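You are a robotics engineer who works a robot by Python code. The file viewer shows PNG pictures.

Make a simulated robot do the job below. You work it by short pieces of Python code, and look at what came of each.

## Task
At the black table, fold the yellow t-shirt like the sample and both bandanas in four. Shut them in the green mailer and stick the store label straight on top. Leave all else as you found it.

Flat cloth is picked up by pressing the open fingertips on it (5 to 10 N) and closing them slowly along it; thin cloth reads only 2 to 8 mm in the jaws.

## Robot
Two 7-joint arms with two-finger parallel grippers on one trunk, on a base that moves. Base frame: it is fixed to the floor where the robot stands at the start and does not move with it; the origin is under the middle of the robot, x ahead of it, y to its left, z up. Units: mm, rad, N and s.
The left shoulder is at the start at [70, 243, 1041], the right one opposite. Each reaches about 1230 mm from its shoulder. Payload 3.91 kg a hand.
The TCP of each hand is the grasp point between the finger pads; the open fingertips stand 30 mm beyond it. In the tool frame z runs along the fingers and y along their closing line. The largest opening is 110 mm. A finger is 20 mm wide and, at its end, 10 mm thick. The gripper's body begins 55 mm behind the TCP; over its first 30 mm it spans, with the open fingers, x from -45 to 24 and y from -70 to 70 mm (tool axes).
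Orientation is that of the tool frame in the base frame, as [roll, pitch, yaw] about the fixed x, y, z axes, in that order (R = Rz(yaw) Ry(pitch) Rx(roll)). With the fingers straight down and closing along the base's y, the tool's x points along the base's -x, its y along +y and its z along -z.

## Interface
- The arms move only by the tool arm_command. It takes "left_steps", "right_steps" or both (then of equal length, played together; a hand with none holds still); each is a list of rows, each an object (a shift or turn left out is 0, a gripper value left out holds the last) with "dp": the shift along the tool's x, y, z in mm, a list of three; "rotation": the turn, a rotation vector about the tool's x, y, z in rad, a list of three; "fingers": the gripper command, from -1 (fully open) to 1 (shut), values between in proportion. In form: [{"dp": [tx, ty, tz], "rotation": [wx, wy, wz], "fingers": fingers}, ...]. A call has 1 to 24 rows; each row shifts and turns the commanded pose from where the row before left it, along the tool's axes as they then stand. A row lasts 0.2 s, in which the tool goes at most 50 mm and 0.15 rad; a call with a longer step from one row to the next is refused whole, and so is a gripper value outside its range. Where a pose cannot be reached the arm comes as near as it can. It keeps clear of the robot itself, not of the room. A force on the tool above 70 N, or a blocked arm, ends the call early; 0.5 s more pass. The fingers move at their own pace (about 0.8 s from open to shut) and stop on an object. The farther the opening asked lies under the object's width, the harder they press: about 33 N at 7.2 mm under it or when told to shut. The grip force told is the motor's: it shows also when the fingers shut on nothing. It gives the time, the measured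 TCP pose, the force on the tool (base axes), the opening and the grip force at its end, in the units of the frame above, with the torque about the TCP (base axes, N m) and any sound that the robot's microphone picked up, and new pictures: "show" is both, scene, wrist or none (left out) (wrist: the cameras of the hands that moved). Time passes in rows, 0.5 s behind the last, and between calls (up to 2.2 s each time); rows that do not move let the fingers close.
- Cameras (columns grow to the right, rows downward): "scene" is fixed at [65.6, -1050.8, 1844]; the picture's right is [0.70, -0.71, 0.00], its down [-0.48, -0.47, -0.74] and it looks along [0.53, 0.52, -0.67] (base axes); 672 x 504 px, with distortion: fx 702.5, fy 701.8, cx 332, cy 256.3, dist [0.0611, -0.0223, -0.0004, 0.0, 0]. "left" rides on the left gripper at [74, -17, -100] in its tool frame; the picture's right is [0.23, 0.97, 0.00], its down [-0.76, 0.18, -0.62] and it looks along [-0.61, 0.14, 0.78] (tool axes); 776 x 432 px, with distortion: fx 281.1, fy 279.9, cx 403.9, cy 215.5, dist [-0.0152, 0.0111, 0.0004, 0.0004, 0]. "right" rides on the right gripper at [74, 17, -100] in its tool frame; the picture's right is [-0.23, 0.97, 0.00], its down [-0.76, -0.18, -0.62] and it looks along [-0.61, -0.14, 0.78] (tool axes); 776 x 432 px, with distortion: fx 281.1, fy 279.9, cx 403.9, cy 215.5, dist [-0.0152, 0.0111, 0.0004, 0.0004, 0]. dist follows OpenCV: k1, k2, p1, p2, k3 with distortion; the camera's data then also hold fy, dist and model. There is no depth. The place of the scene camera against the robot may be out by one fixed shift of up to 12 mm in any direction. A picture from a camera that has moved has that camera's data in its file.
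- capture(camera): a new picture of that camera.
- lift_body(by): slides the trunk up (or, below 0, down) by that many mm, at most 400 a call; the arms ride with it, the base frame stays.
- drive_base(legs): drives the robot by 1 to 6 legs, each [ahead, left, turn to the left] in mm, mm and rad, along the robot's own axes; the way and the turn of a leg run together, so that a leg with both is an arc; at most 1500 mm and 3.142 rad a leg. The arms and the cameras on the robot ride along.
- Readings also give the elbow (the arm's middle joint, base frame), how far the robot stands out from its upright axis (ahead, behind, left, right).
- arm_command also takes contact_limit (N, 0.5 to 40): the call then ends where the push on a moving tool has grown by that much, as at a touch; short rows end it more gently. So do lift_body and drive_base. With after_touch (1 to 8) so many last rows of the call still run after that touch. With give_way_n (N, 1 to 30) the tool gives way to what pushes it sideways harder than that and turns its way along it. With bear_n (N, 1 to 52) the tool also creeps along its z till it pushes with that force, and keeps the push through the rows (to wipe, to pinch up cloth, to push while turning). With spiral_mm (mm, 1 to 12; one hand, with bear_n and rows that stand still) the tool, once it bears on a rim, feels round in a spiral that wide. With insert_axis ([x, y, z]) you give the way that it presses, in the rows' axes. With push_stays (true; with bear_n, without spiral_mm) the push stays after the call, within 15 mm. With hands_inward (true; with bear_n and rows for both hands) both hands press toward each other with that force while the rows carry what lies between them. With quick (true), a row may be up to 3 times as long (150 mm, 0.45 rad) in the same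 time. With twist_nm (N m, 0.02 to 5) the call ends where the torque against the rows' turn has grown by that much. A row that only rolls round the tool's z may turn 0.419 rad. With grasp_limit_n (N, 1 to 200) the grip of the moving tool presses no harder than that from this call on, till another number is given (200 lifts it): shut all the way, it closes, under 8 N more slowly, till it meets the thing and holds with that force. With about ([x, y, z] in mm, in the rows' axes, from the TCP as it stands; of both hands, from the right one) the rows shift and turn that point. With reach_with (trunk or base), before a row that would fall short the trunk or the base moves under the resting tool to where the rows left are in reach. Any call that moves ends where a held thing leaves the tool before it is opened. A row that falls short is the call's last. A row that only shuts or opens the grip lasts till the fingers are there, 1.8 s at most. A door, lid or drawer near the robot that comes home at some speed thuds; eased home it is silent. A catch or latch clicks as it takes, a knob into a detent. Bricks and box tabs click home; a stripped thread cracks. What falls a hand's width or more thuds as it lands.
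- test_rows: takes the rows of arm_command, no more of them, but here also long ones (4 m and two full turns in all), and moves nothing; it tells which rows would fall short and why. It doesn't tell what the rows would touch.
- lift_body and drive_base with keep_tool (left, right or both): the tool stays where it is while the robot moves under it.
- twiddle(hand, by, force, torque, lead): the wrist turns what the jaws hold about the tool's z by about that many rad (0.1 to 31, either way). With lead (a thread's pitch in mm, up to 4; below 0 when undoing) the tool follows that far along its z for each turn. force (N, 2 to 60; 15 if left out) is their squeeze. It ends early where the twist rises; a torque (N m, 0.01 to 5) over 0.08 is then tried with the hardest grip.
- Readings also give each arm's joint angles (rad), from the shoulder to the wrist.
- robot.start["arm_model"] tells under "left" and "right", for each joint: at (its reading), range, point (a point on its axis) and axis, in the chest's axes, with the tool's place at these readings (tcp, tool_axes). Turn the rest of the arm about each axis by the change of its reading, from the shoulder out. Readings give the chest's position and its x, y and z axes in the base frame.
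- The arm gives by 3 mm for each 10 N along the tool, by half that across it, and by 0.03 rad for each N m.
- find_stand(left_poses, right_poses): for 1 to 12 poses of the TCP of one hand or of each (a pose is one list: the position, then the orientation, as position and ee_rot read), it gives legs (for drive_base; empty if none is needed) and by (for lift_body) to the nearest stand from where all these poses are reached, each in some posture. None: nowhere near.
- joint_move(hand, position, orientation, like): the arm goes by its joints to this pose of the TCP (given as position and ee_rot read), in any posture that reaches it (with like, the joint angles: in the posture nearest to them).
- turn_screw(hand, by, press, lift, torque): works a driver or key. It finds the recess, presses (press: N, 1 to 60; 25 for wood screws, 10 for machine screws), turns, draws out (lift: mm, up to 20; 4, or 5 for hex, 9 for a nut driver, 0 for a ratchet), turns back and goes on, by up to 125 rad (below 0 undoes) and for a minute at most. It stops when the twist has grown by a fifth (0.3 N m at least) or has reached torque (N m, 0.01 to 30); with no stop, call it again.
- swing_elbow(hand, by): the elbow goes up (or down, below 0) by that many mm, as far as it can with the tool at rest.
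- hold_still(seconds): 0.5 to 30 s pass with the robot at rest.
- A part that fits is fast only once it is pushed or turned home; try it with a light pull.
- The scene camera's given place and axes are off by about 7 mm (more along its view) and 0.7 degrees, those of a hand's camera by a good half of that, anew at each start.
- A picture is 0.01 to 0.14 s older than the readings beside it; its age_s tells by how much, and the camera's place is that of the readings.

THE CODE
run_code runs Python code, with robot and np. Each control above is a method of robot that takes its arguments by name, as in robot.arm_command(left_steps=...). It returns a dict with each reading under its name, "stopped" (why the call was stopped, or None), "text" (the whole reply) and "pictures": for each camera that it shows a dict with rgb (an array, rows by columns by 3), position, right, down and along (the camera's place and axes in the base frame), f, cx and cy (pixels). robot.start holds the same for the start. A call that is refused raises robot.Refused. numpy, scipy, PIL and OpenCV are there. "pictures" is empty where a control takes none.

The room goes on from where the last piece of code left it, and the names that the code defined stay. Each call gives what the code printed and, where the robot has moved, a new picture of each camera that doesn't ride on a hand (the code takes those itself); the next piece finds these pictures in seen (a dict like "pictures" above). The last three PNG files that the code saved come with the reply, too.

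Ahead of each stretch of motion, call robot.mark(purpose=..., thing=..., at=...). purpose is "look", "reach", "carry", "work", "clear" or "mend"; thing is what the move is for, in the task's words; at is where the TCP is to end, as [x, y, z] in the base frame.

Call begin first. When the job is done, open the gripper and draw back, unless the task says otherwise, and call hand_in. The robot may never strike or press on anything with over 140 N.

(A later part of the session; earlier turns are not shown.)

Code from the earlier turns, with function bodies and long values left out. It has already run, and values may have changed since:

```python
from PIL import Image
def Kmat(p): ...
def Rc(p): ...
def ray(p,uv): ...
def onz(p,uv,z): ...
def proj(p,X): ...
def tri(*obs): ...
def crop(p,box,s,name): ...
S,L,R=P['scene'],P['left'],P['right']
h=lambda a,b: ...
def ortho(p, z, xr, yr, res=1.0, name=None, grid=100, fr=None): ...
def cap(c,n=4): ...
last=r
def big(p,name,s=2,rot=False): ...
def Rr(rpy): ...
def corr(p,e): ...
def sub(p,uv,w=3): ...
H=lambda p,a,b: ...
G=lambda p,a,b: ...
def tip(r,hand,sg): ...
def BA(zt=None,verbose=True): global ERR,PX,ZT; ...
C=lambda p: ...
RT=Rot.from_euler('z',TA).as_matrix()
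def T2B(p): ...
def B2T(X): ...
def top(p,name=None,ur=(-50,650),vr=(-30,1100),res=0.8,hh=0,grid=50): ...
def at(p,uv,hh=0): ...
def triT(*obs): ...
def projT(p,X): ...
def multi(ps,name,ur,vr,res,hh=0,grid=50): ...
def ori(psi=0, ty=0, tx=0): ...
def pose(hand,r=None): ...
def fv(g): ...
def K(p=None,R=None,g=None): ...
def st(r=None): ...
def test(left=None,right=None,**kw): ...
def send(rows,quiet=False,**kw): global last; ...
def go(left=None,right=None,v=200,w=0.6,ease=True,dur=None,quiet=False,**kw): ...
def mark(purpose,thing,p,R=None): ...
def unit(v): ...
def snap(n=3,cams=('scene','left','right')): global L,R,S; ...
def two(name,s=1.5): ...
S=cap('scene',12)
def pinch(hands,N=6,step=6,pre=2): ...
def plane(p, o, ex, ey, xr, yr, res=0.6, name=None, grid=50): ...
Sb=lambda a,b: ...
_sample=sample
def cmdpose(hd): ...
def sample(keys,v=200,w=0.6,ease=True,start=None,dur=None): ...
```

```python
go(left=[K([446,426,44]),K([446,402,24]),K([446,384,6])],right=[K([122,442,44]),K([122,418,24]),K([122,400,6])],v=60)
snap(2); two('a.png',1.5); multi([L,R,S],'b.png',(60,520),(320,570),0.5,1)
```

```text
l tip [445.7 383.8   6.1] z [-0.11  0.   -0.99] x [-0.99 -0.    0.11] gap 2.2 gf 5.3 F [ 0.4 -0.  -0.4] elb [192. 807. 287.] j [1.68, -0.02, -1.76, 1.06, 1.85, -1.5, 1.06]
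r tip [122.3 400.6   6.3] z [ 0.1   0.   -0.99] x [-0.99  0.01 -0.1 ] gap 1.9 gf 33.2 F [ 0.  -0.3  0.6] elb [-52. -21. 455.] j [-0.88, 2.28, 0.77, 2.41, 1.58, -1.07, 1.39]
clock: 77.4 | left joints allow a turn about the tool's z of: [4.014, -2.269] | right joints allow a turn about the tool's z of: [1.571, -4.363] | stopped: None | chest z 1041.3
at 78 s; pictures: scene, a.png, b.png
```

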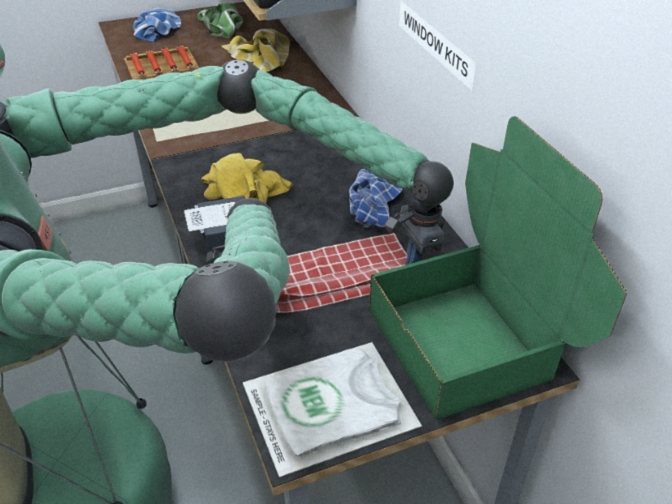

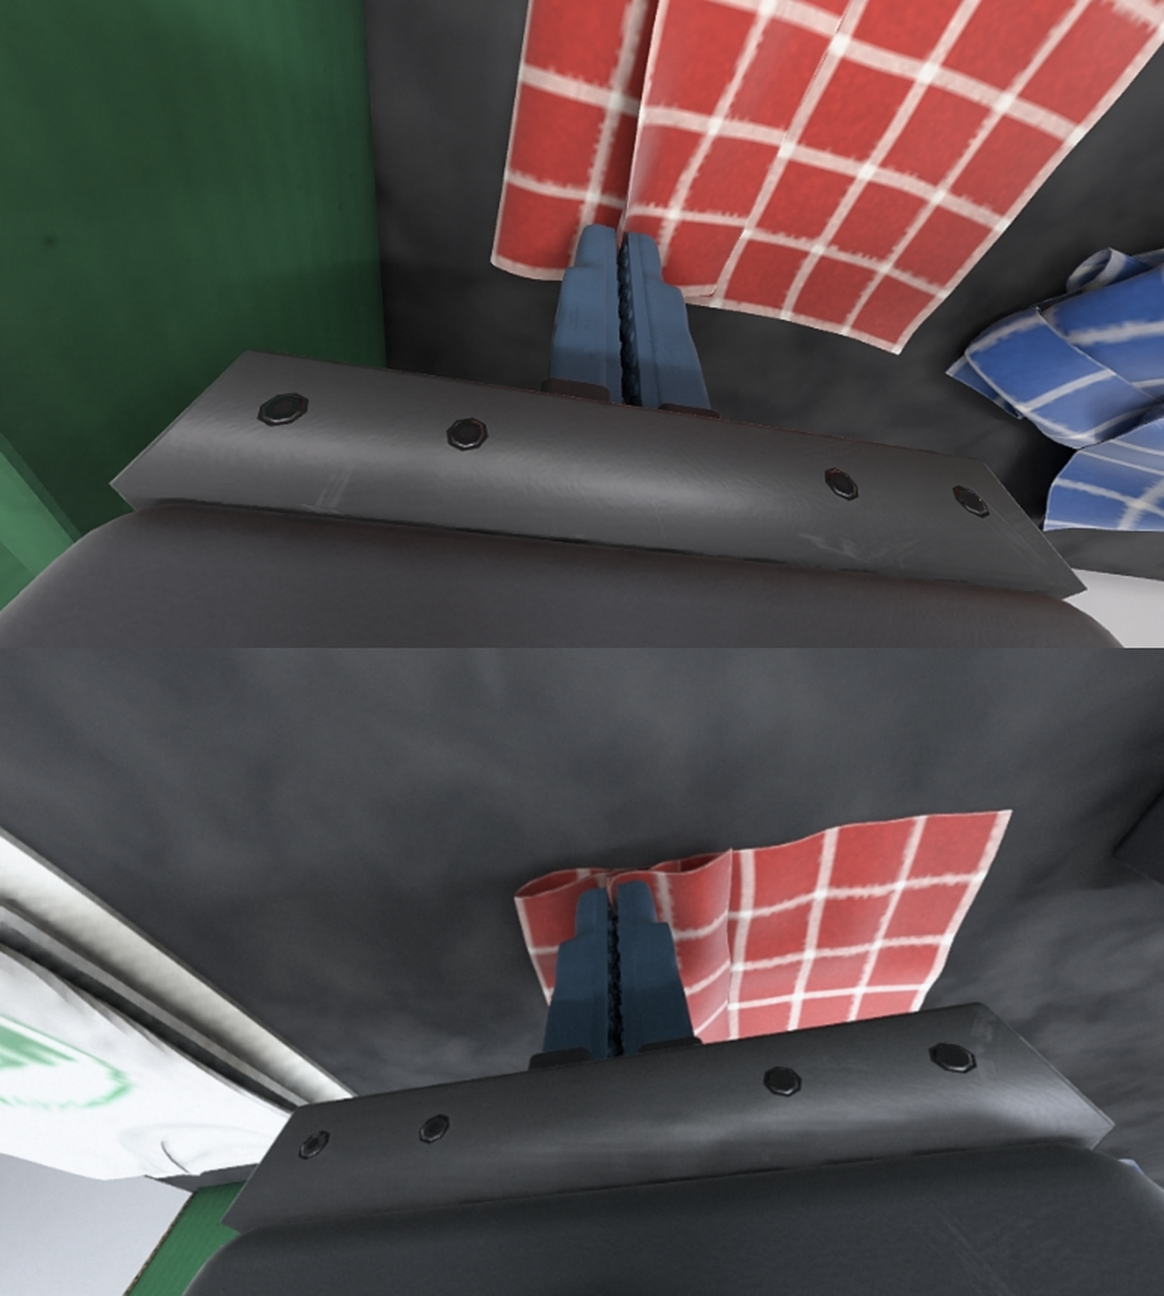

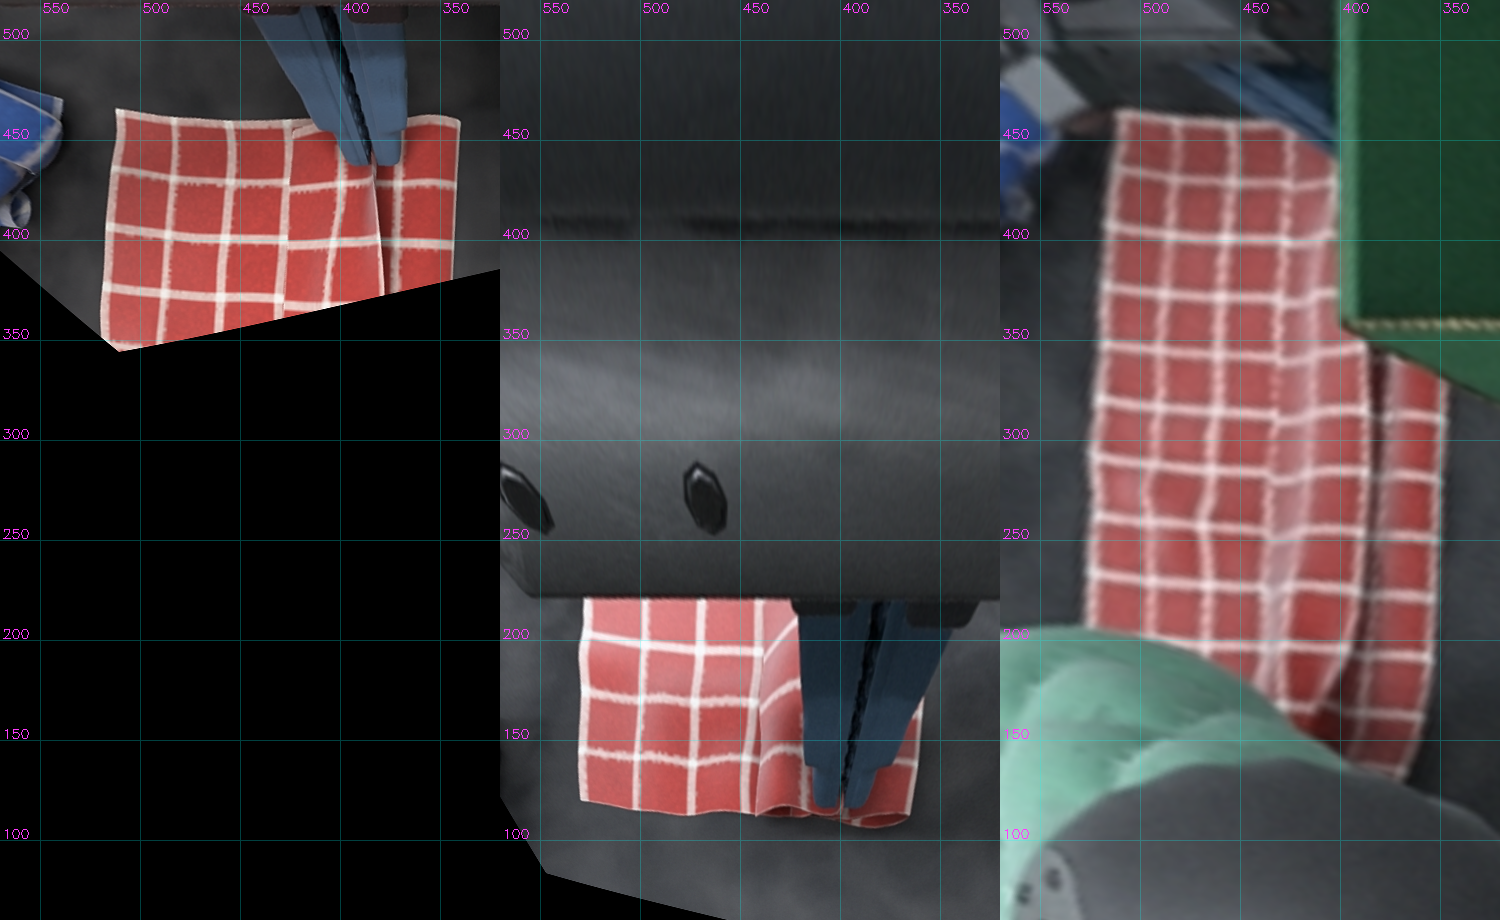

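```python
go(left=[K([446,388,3.2]),K([447,434,3.2])],right=[K([122,404,3.2]),K([124,452,3.2])],v=40)
snap(2); two('a.png',1.5); multi([L,R,S],'b.png',(60,520),(320,570),0.5,1)
```

```text
l tip [446.9 433.8   2.8] z [-0.11 -0.   -0.99] x [-0.99 -0.    0.11] gap 2.2 gf 5.2 F [0.4 0.2 0.4] elb [195. 856. 288.] j [1.68, 0.08, -1.76, 1.16, 1.84, -1.49, 1.07]
r tip [124.  451.3   2.9] z [ 0.1   0.   -0.99] x [-0.99  0.01 -0.1 ] gap 1.9 gf 32.9 F [0.  0.  0.2] elb [ -8.  25. 468.] j [-0.93, 2.4, 0.83, 2.4, 1.59, -1.05, 1.49]
clock: 79.8 | left joints allow a turn about the tool's z of: [4.014, -2.269] | right joints allow a turn about the tool's z of: [1.396, -4.363] | stopped: None | chest z 1040.5
at 80 s; pictures: scene, a.png, b.png
```

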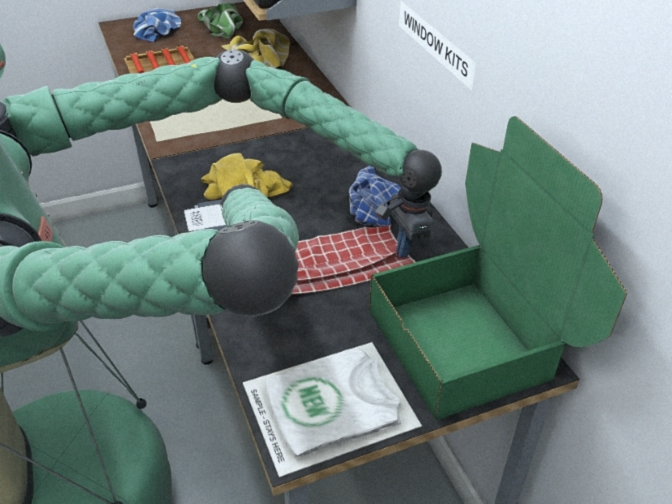

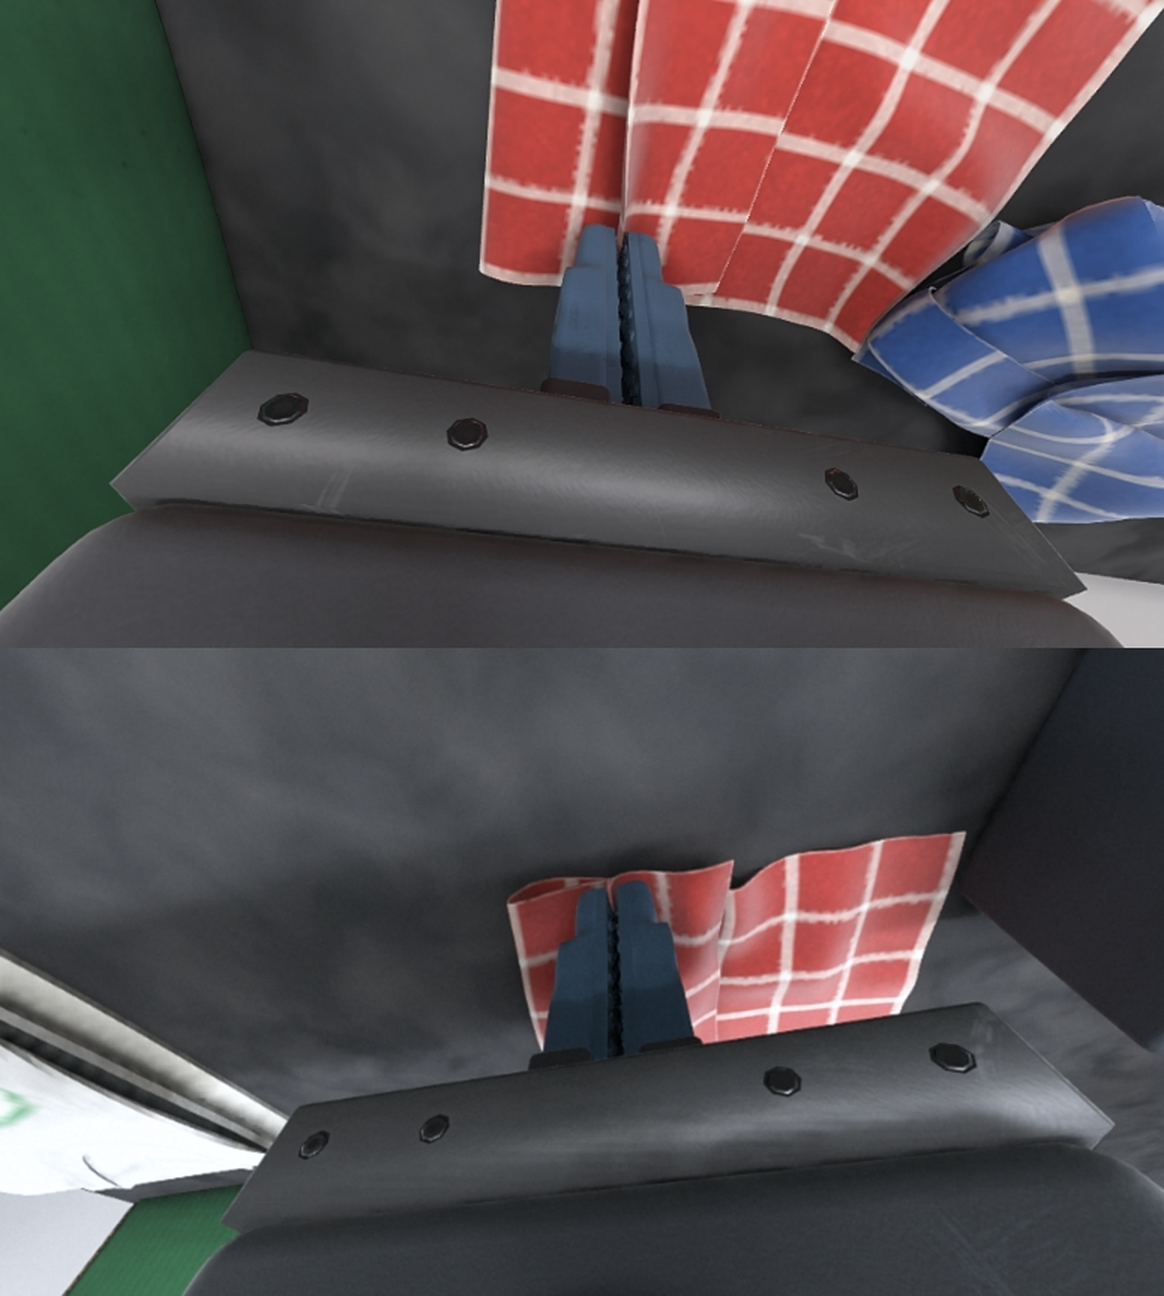

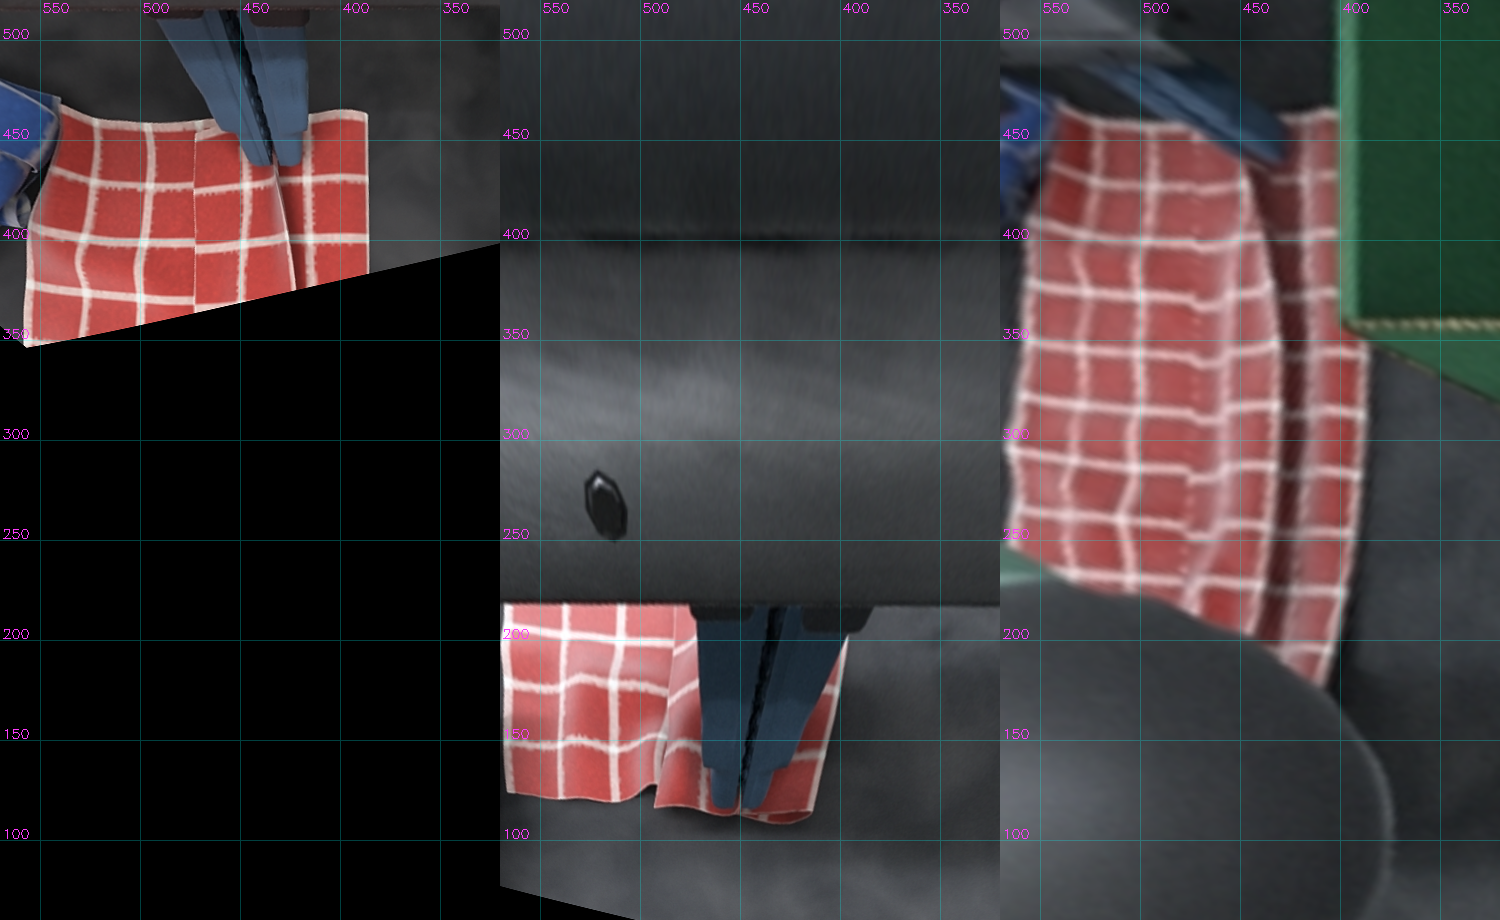

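```python
mark('mend','red bandana',[120,400,290])
go(left=[K([446,432,60]),K([445,420,180]),K([445,340,295])],right=[K([122,448,60]),K([120,425,180]),K([119,340,295])],v=[120,160,160])
robot.hold_still(seconds=0.5)
snap(2); two('a.png',1.3); _=plane(S,[0,340,0],[1,0,0],[0,0,1],(60,520),(-20,360),0.5,'b.png')
```

```text
l tip [446.4 338.6 295.2] z [-0.12  0.   -0.99] x [-0.99 -0.    0.12] gap 2.2 gf 4.9 F [-0.4  0.2 -0.3] elb [146. 721. 421.] j [1.93, -0.18, -1.63, 0.73, 1.99, -1.81, 0.96]
r tip [118.1 339.9 295.6] z [ 0.1   0.01 -0.99] x [-0.99  0.01 -0.1 ] gap 1.9 gf 32.7 F [ 0.4 -0.3 -0.1] elb [-190.  -72.  497.] j [-0.51, 2.12, 1.0, 2.24, 2.1, -1.52, 1.06]
clock: 83.3 | left joints allow a turn about the tool's z of: [3.84, -2.094] | right joints allow a turn about the tool's z of: [2.269, -4.189] | stopped: None | chest z 1040.8
at 85 s; pictures: scene, a.png, b.png
```

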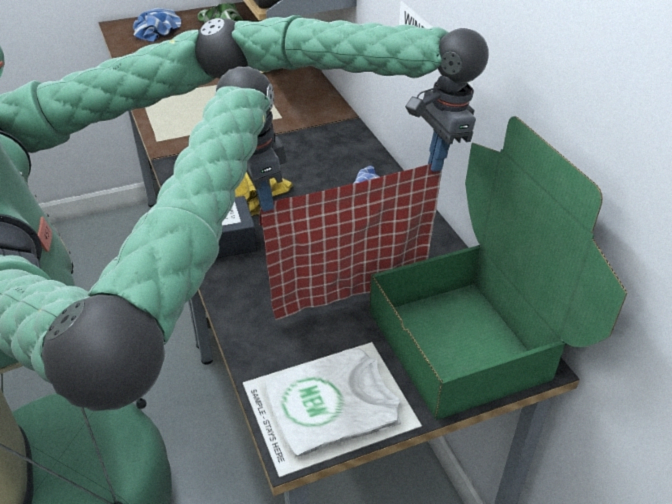

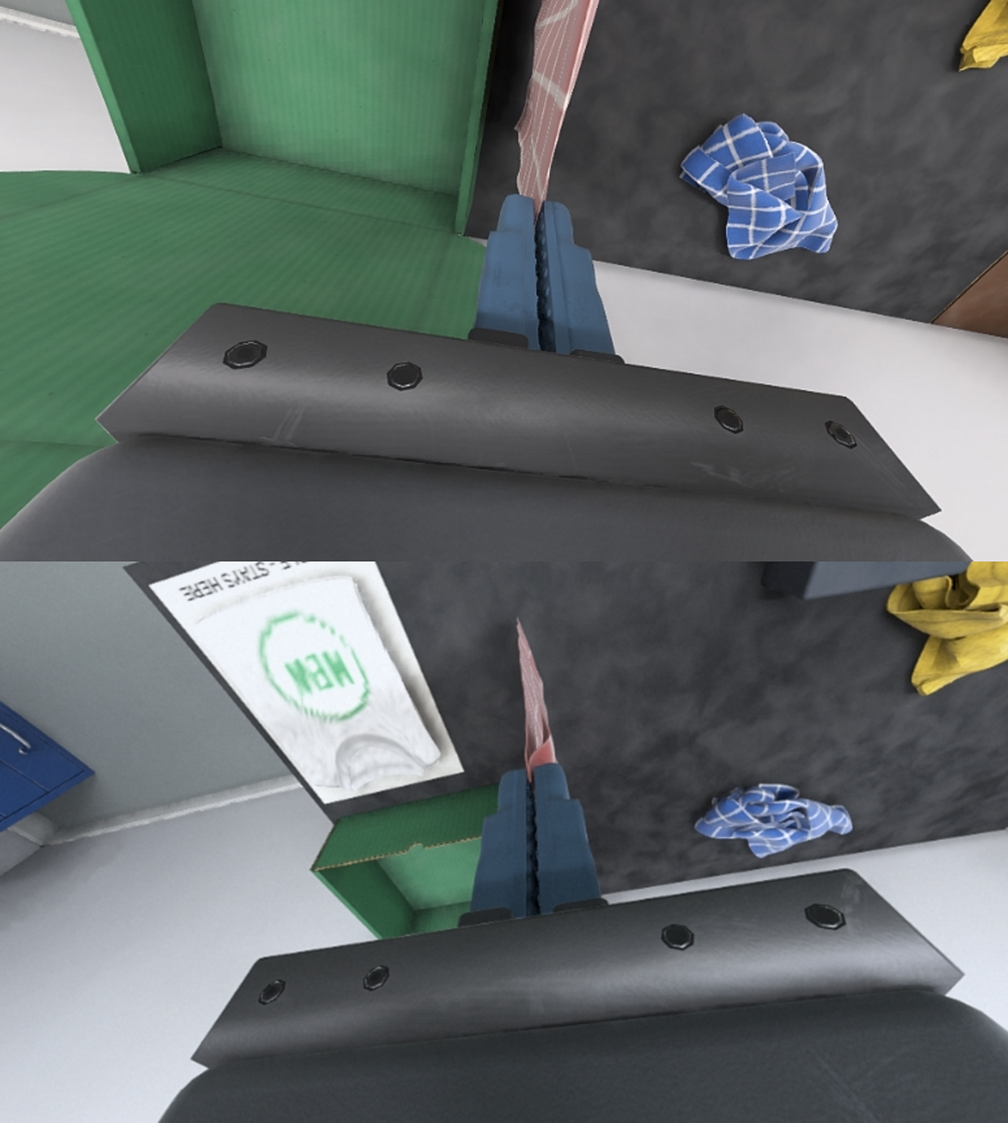

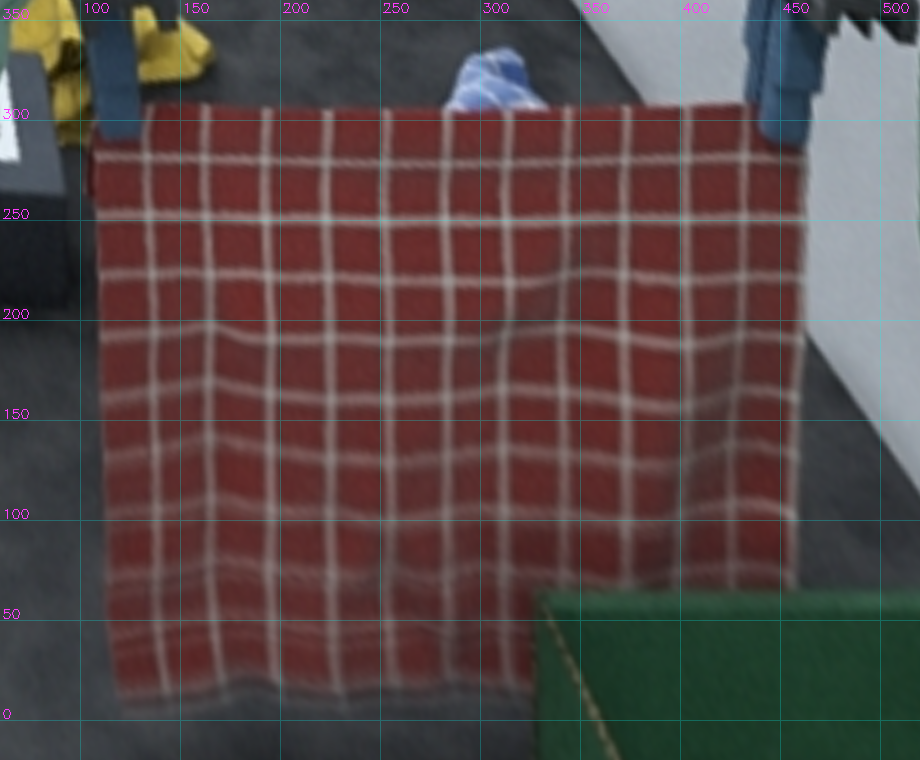

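```python
mark('mend','red bandana',[119,540,14])
go(left=[K([445,336,272]),K([445,322,252]),K([445,345,222]),K([445,520,48]),K([445,538,22])],right=[K([119,336,272]),K([119,322,252]),K([119,345,222]),K([119,520,48]),K([119,538,22])],v=[60,60,90,130,80],quiet=True)
go(left=[K([445,538,22],None,24),K([445,530,45],None,40),K([445,450,50],None,80)],right=[K([119,538,22],None,24),K([119,530,45],None,40),K([122,450,50],None,80)],v=120)
snap(2); two('a.png',1.3); multi([L,R,S],'b.png',(60,520),(280,600),0.55,1)
```

```text
l tip [445.6 450.9  49.9] z [-0.12  0.   -0.99] x [-0.99 -0.    0.12] gap 80.2 gf 0.1 F [-0.1  0.2  0. ] elb [191. 873. 316.] j [1.73, 0.1, -1.75, 1.19, 1.88, -1.53, 1.07]
r tip [122.3 449.9  50.1] z [ 0.1   0.01 -1.  ] x [-1.   0.  -0.1] gap 80.2 gf 0.0 F [-0.3 -0.1  0. ] elb [-29.   7. 470.] j [-0.9, 2.35, 0.92, 2.4, 1.68, -1.14, 1.44]
clock: 92.7 | left joints allow a turn about the tool's z of: [4.014, -2.269] | right joints allow a turn about the tool's z of: [1.571, -4.363] | stopped: None | chest z 1040.7
at 93 s; pictures: scene, a.png, b.png
```

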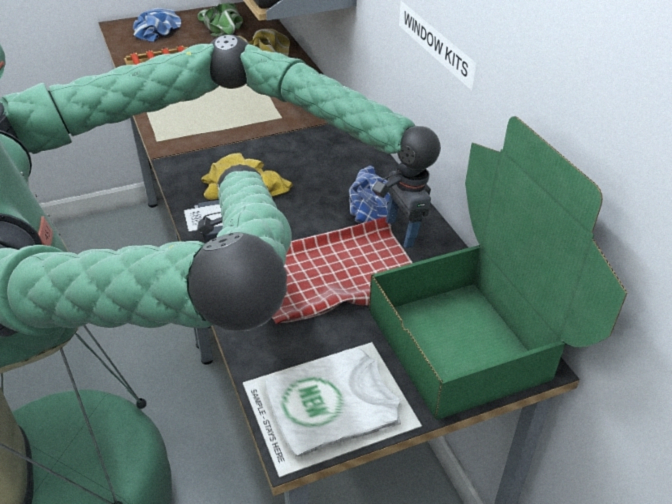

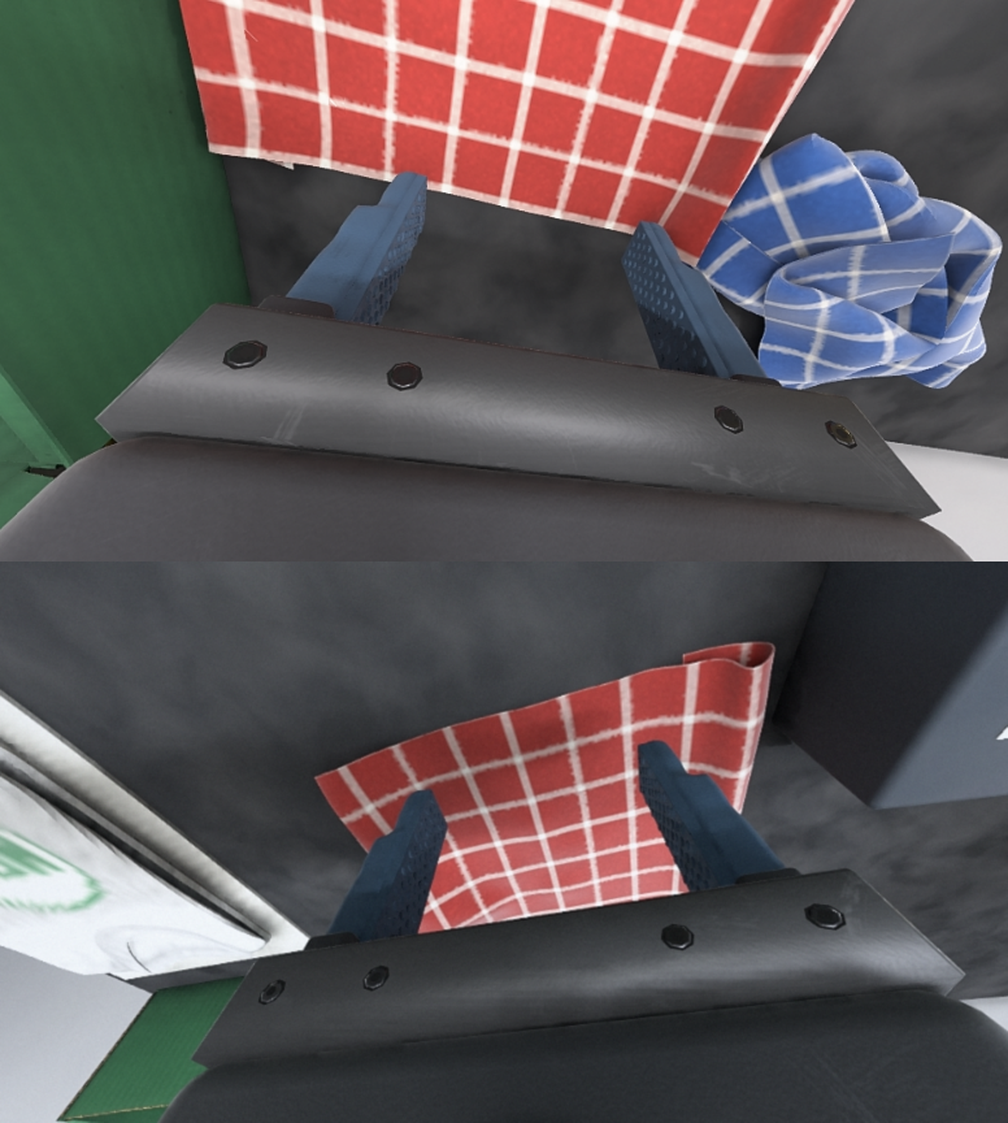

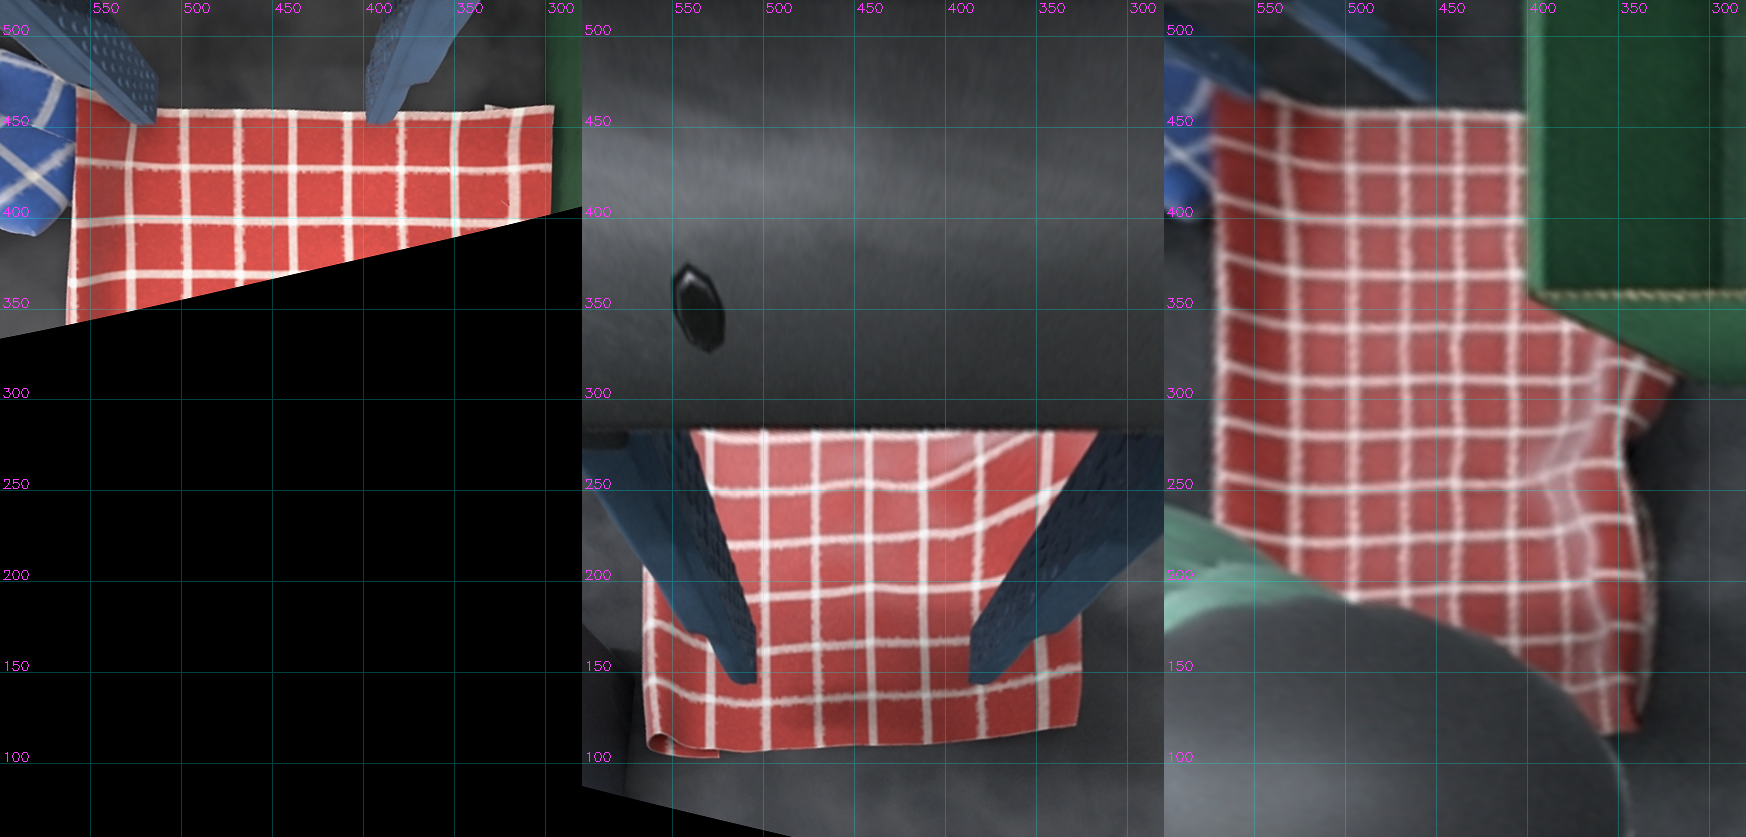

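```python
mark('reach','red bandana, middle line',[122,439,0])
go(left=[K([446,438,20],ori(0,3),72),K([446,437,3])],right=[K([122,440,20],ori(0,-3),72),K([122,439,3])],v=100,quiet=True)
pinch(['left','right'],N=8,pre=1,step=6)
snap(2); two('a.png',1.5)
```

```text
l tip [445.3 436.3  -2.5] z [-0.04  0.   -1.  ] x [-1.   -0.    0.04] gap 3.1 gf 5.0 F [-1.   1.8  9. ] elb [194. 867. 293.] j [1.69, 0.09, -1.78, 1.22, 1.79, -1.44, 1.11]
r tip [122.5 439.3  -2.7] z [ 0.05  0.   -1.  ] x [-1.   -0.   -0.05] gap 2.7 gf 3.5 F [0.5 0.9 6.6] elb [-11.   8. 445.] j [-0.97, 2.36, 0.86, 2.38, 1.62, -1.09, 1.43]
clock: 104.3 | left joints allow a turn about the tool's z of: [4.014, -1.92] | right joints allow a turn about the tool's z of: [1.571, -4.363] | stopped: None | chest z 1039.8
at 104 s; pictures: scene, a.png
```

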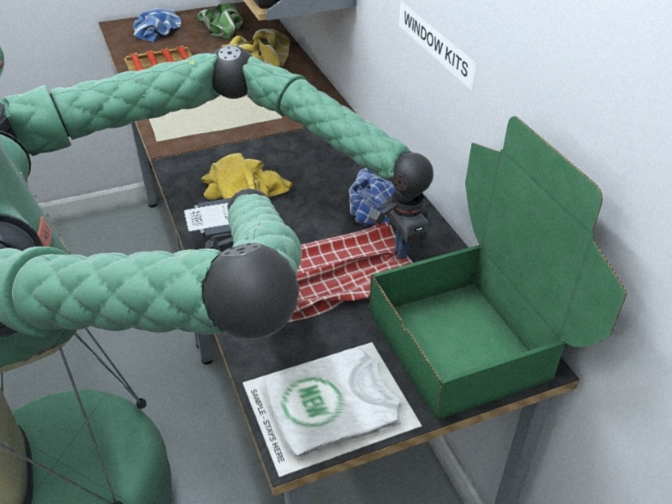

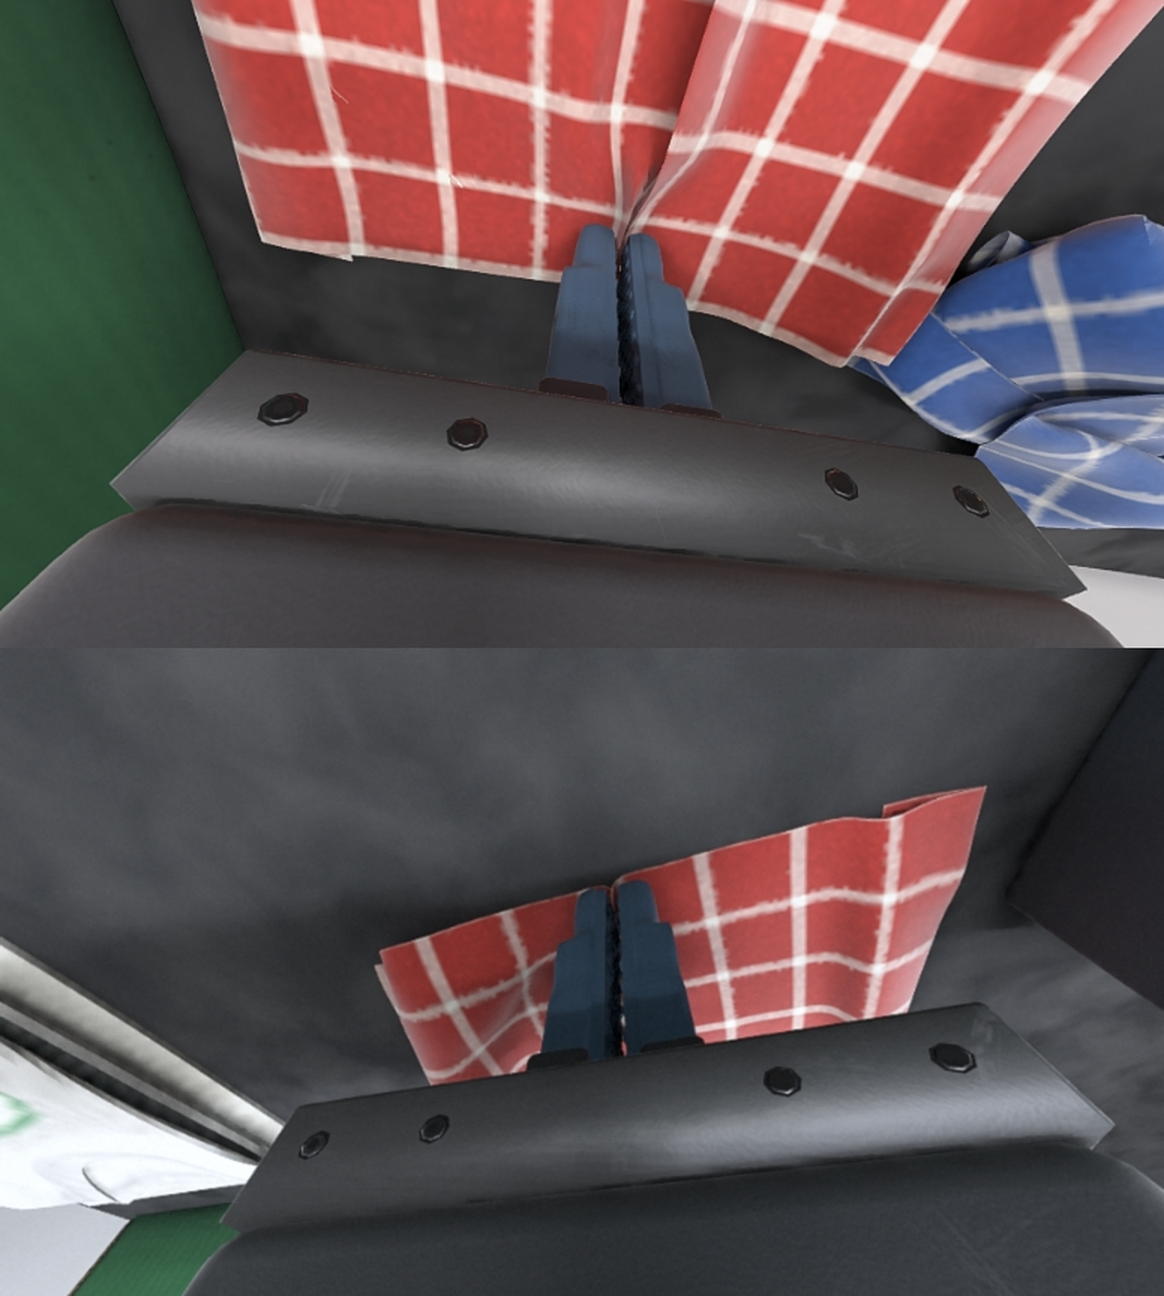

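```python
a=top(L,None,(330,490),(290,590),0.3,0,10); b=top(R,None,(80,220),(290,590),0.3,0,10)
Image.fromarray(np.vstack([top(L,None,(330,490),(290,590),0.3,0,50),top(R,None,(80,220),(290,590),0.3,0,50)])).save('a.png')
print([at(L,np.array(uv)/1.5,0)[1] for uv in [(342,160),(444,180),(538,195),(721,232),(810,255),(890,290)]])
print([at(R,np.array(uv)/1.5-[0,432],0)[1] for uv in [(422,940),(508,914),(701,857),(798,830),(895,820)]])
```

```text
[np.float64(348.4), np.float64(378.1), np.float64(406.9), np.float64(467.5), np.float64(500.5), np.float64(536.2)]
[np.float64(368.0), np.float64(403.0), np.float64(470.9), np.float64(500.6), np.float64(529.2)]
at 104 s; pictures: a.png
```

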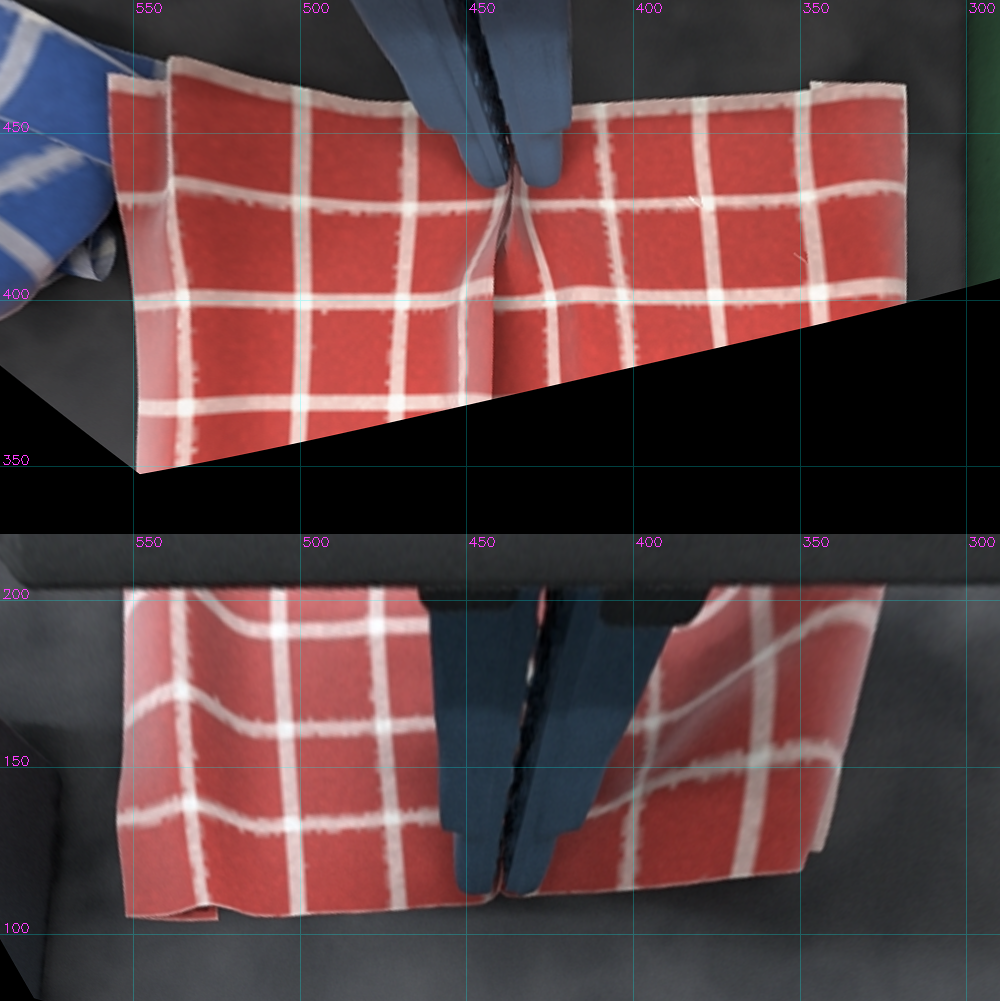

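```python
mark('work','red bandana, first fold',[121,340,175])
go(left=[K([446,436,40]),K([446,420,150]),K([446,340,178])],right=[K([121,439,40]),K([120,422,150]),K([120,340,178])],v=[100,140,120])
snap(2); two('a.png',1.3); _=plane(S,[0,340,0],[1,0,0],[0,0,1],(60,520),(-20,260),0.5,'b.png')
```

```text
l tip [447.1 341.8 180.4] z [-0.05  0.   -1.  ] x [-1.   -0.    0.05] gap 3.1 gf 5.1 F [-0.2  0.3 -0.6] elb [171. 764. 373.] j [1.83, -0.1, -1.67, 0.95, 1.89, -1.64, 1.06]
r tip [119.  341.2 179.2] z [ 0.06 -0.   -1.  ] x [-1.   -0.   -0.06] gap 1.9 gf 32.4 F [-0.1 -0.2  0. ] elb [-158.  -81.  457.] j [-0.66, 2.09, 0.94, 2.34, 1.94, -1.41, 1.11]
clock: 107.0 | left joints allow a turn about the tool's z of: [4.014, -2.094] | right joints allow a turn about the tool's z of: [2.094, -4.189] | stopped: None | chest z 1040.5
at 109 s; pictures: scene, a.png, b.png
```

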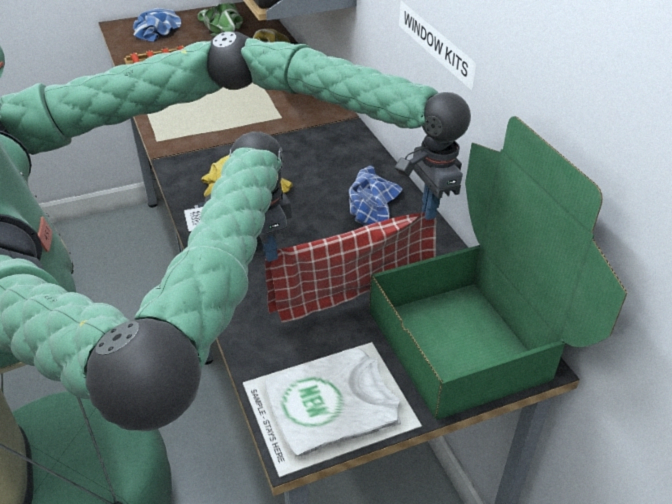

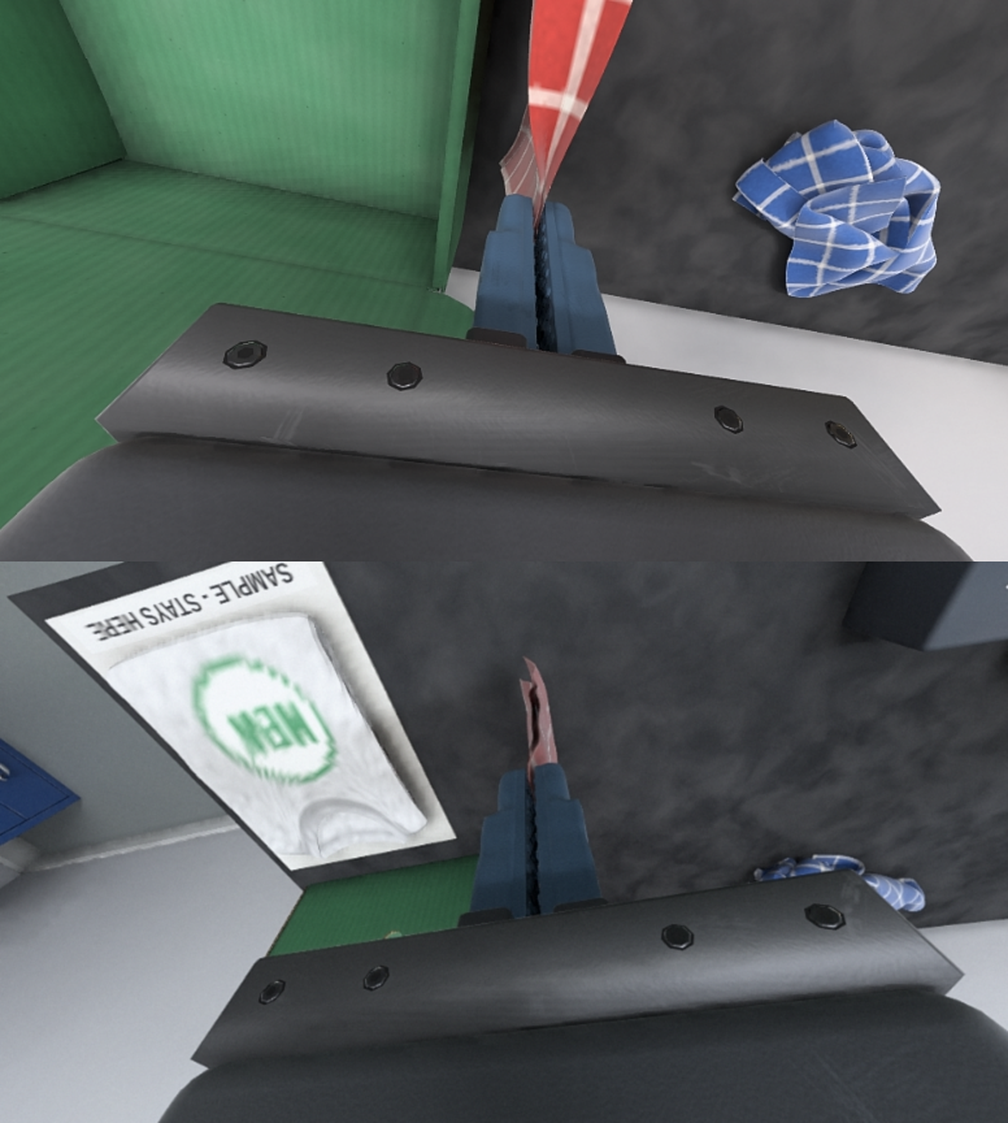

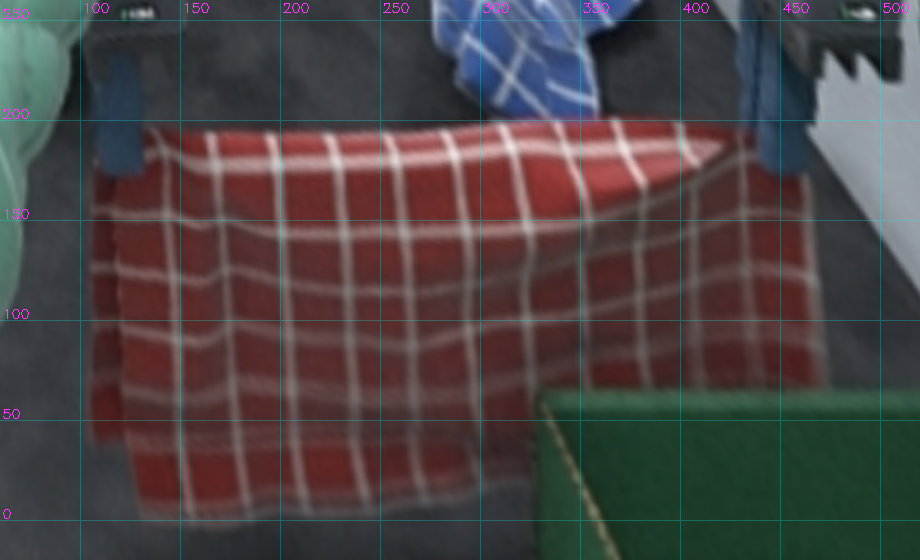

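```python
snap(1); S=cap('scene',3)
_=plane(S,[0,340,0],[1,0,0],[0,0,1],(60,520),(-20,260),0.5,'b.png'); crop(R,(370,60,460,190),7,'a.png'); crop(L,(350,0,520,190),5,'c.png')
```

```text
at 109 s; pictures: b.png, a.png, c.png
```

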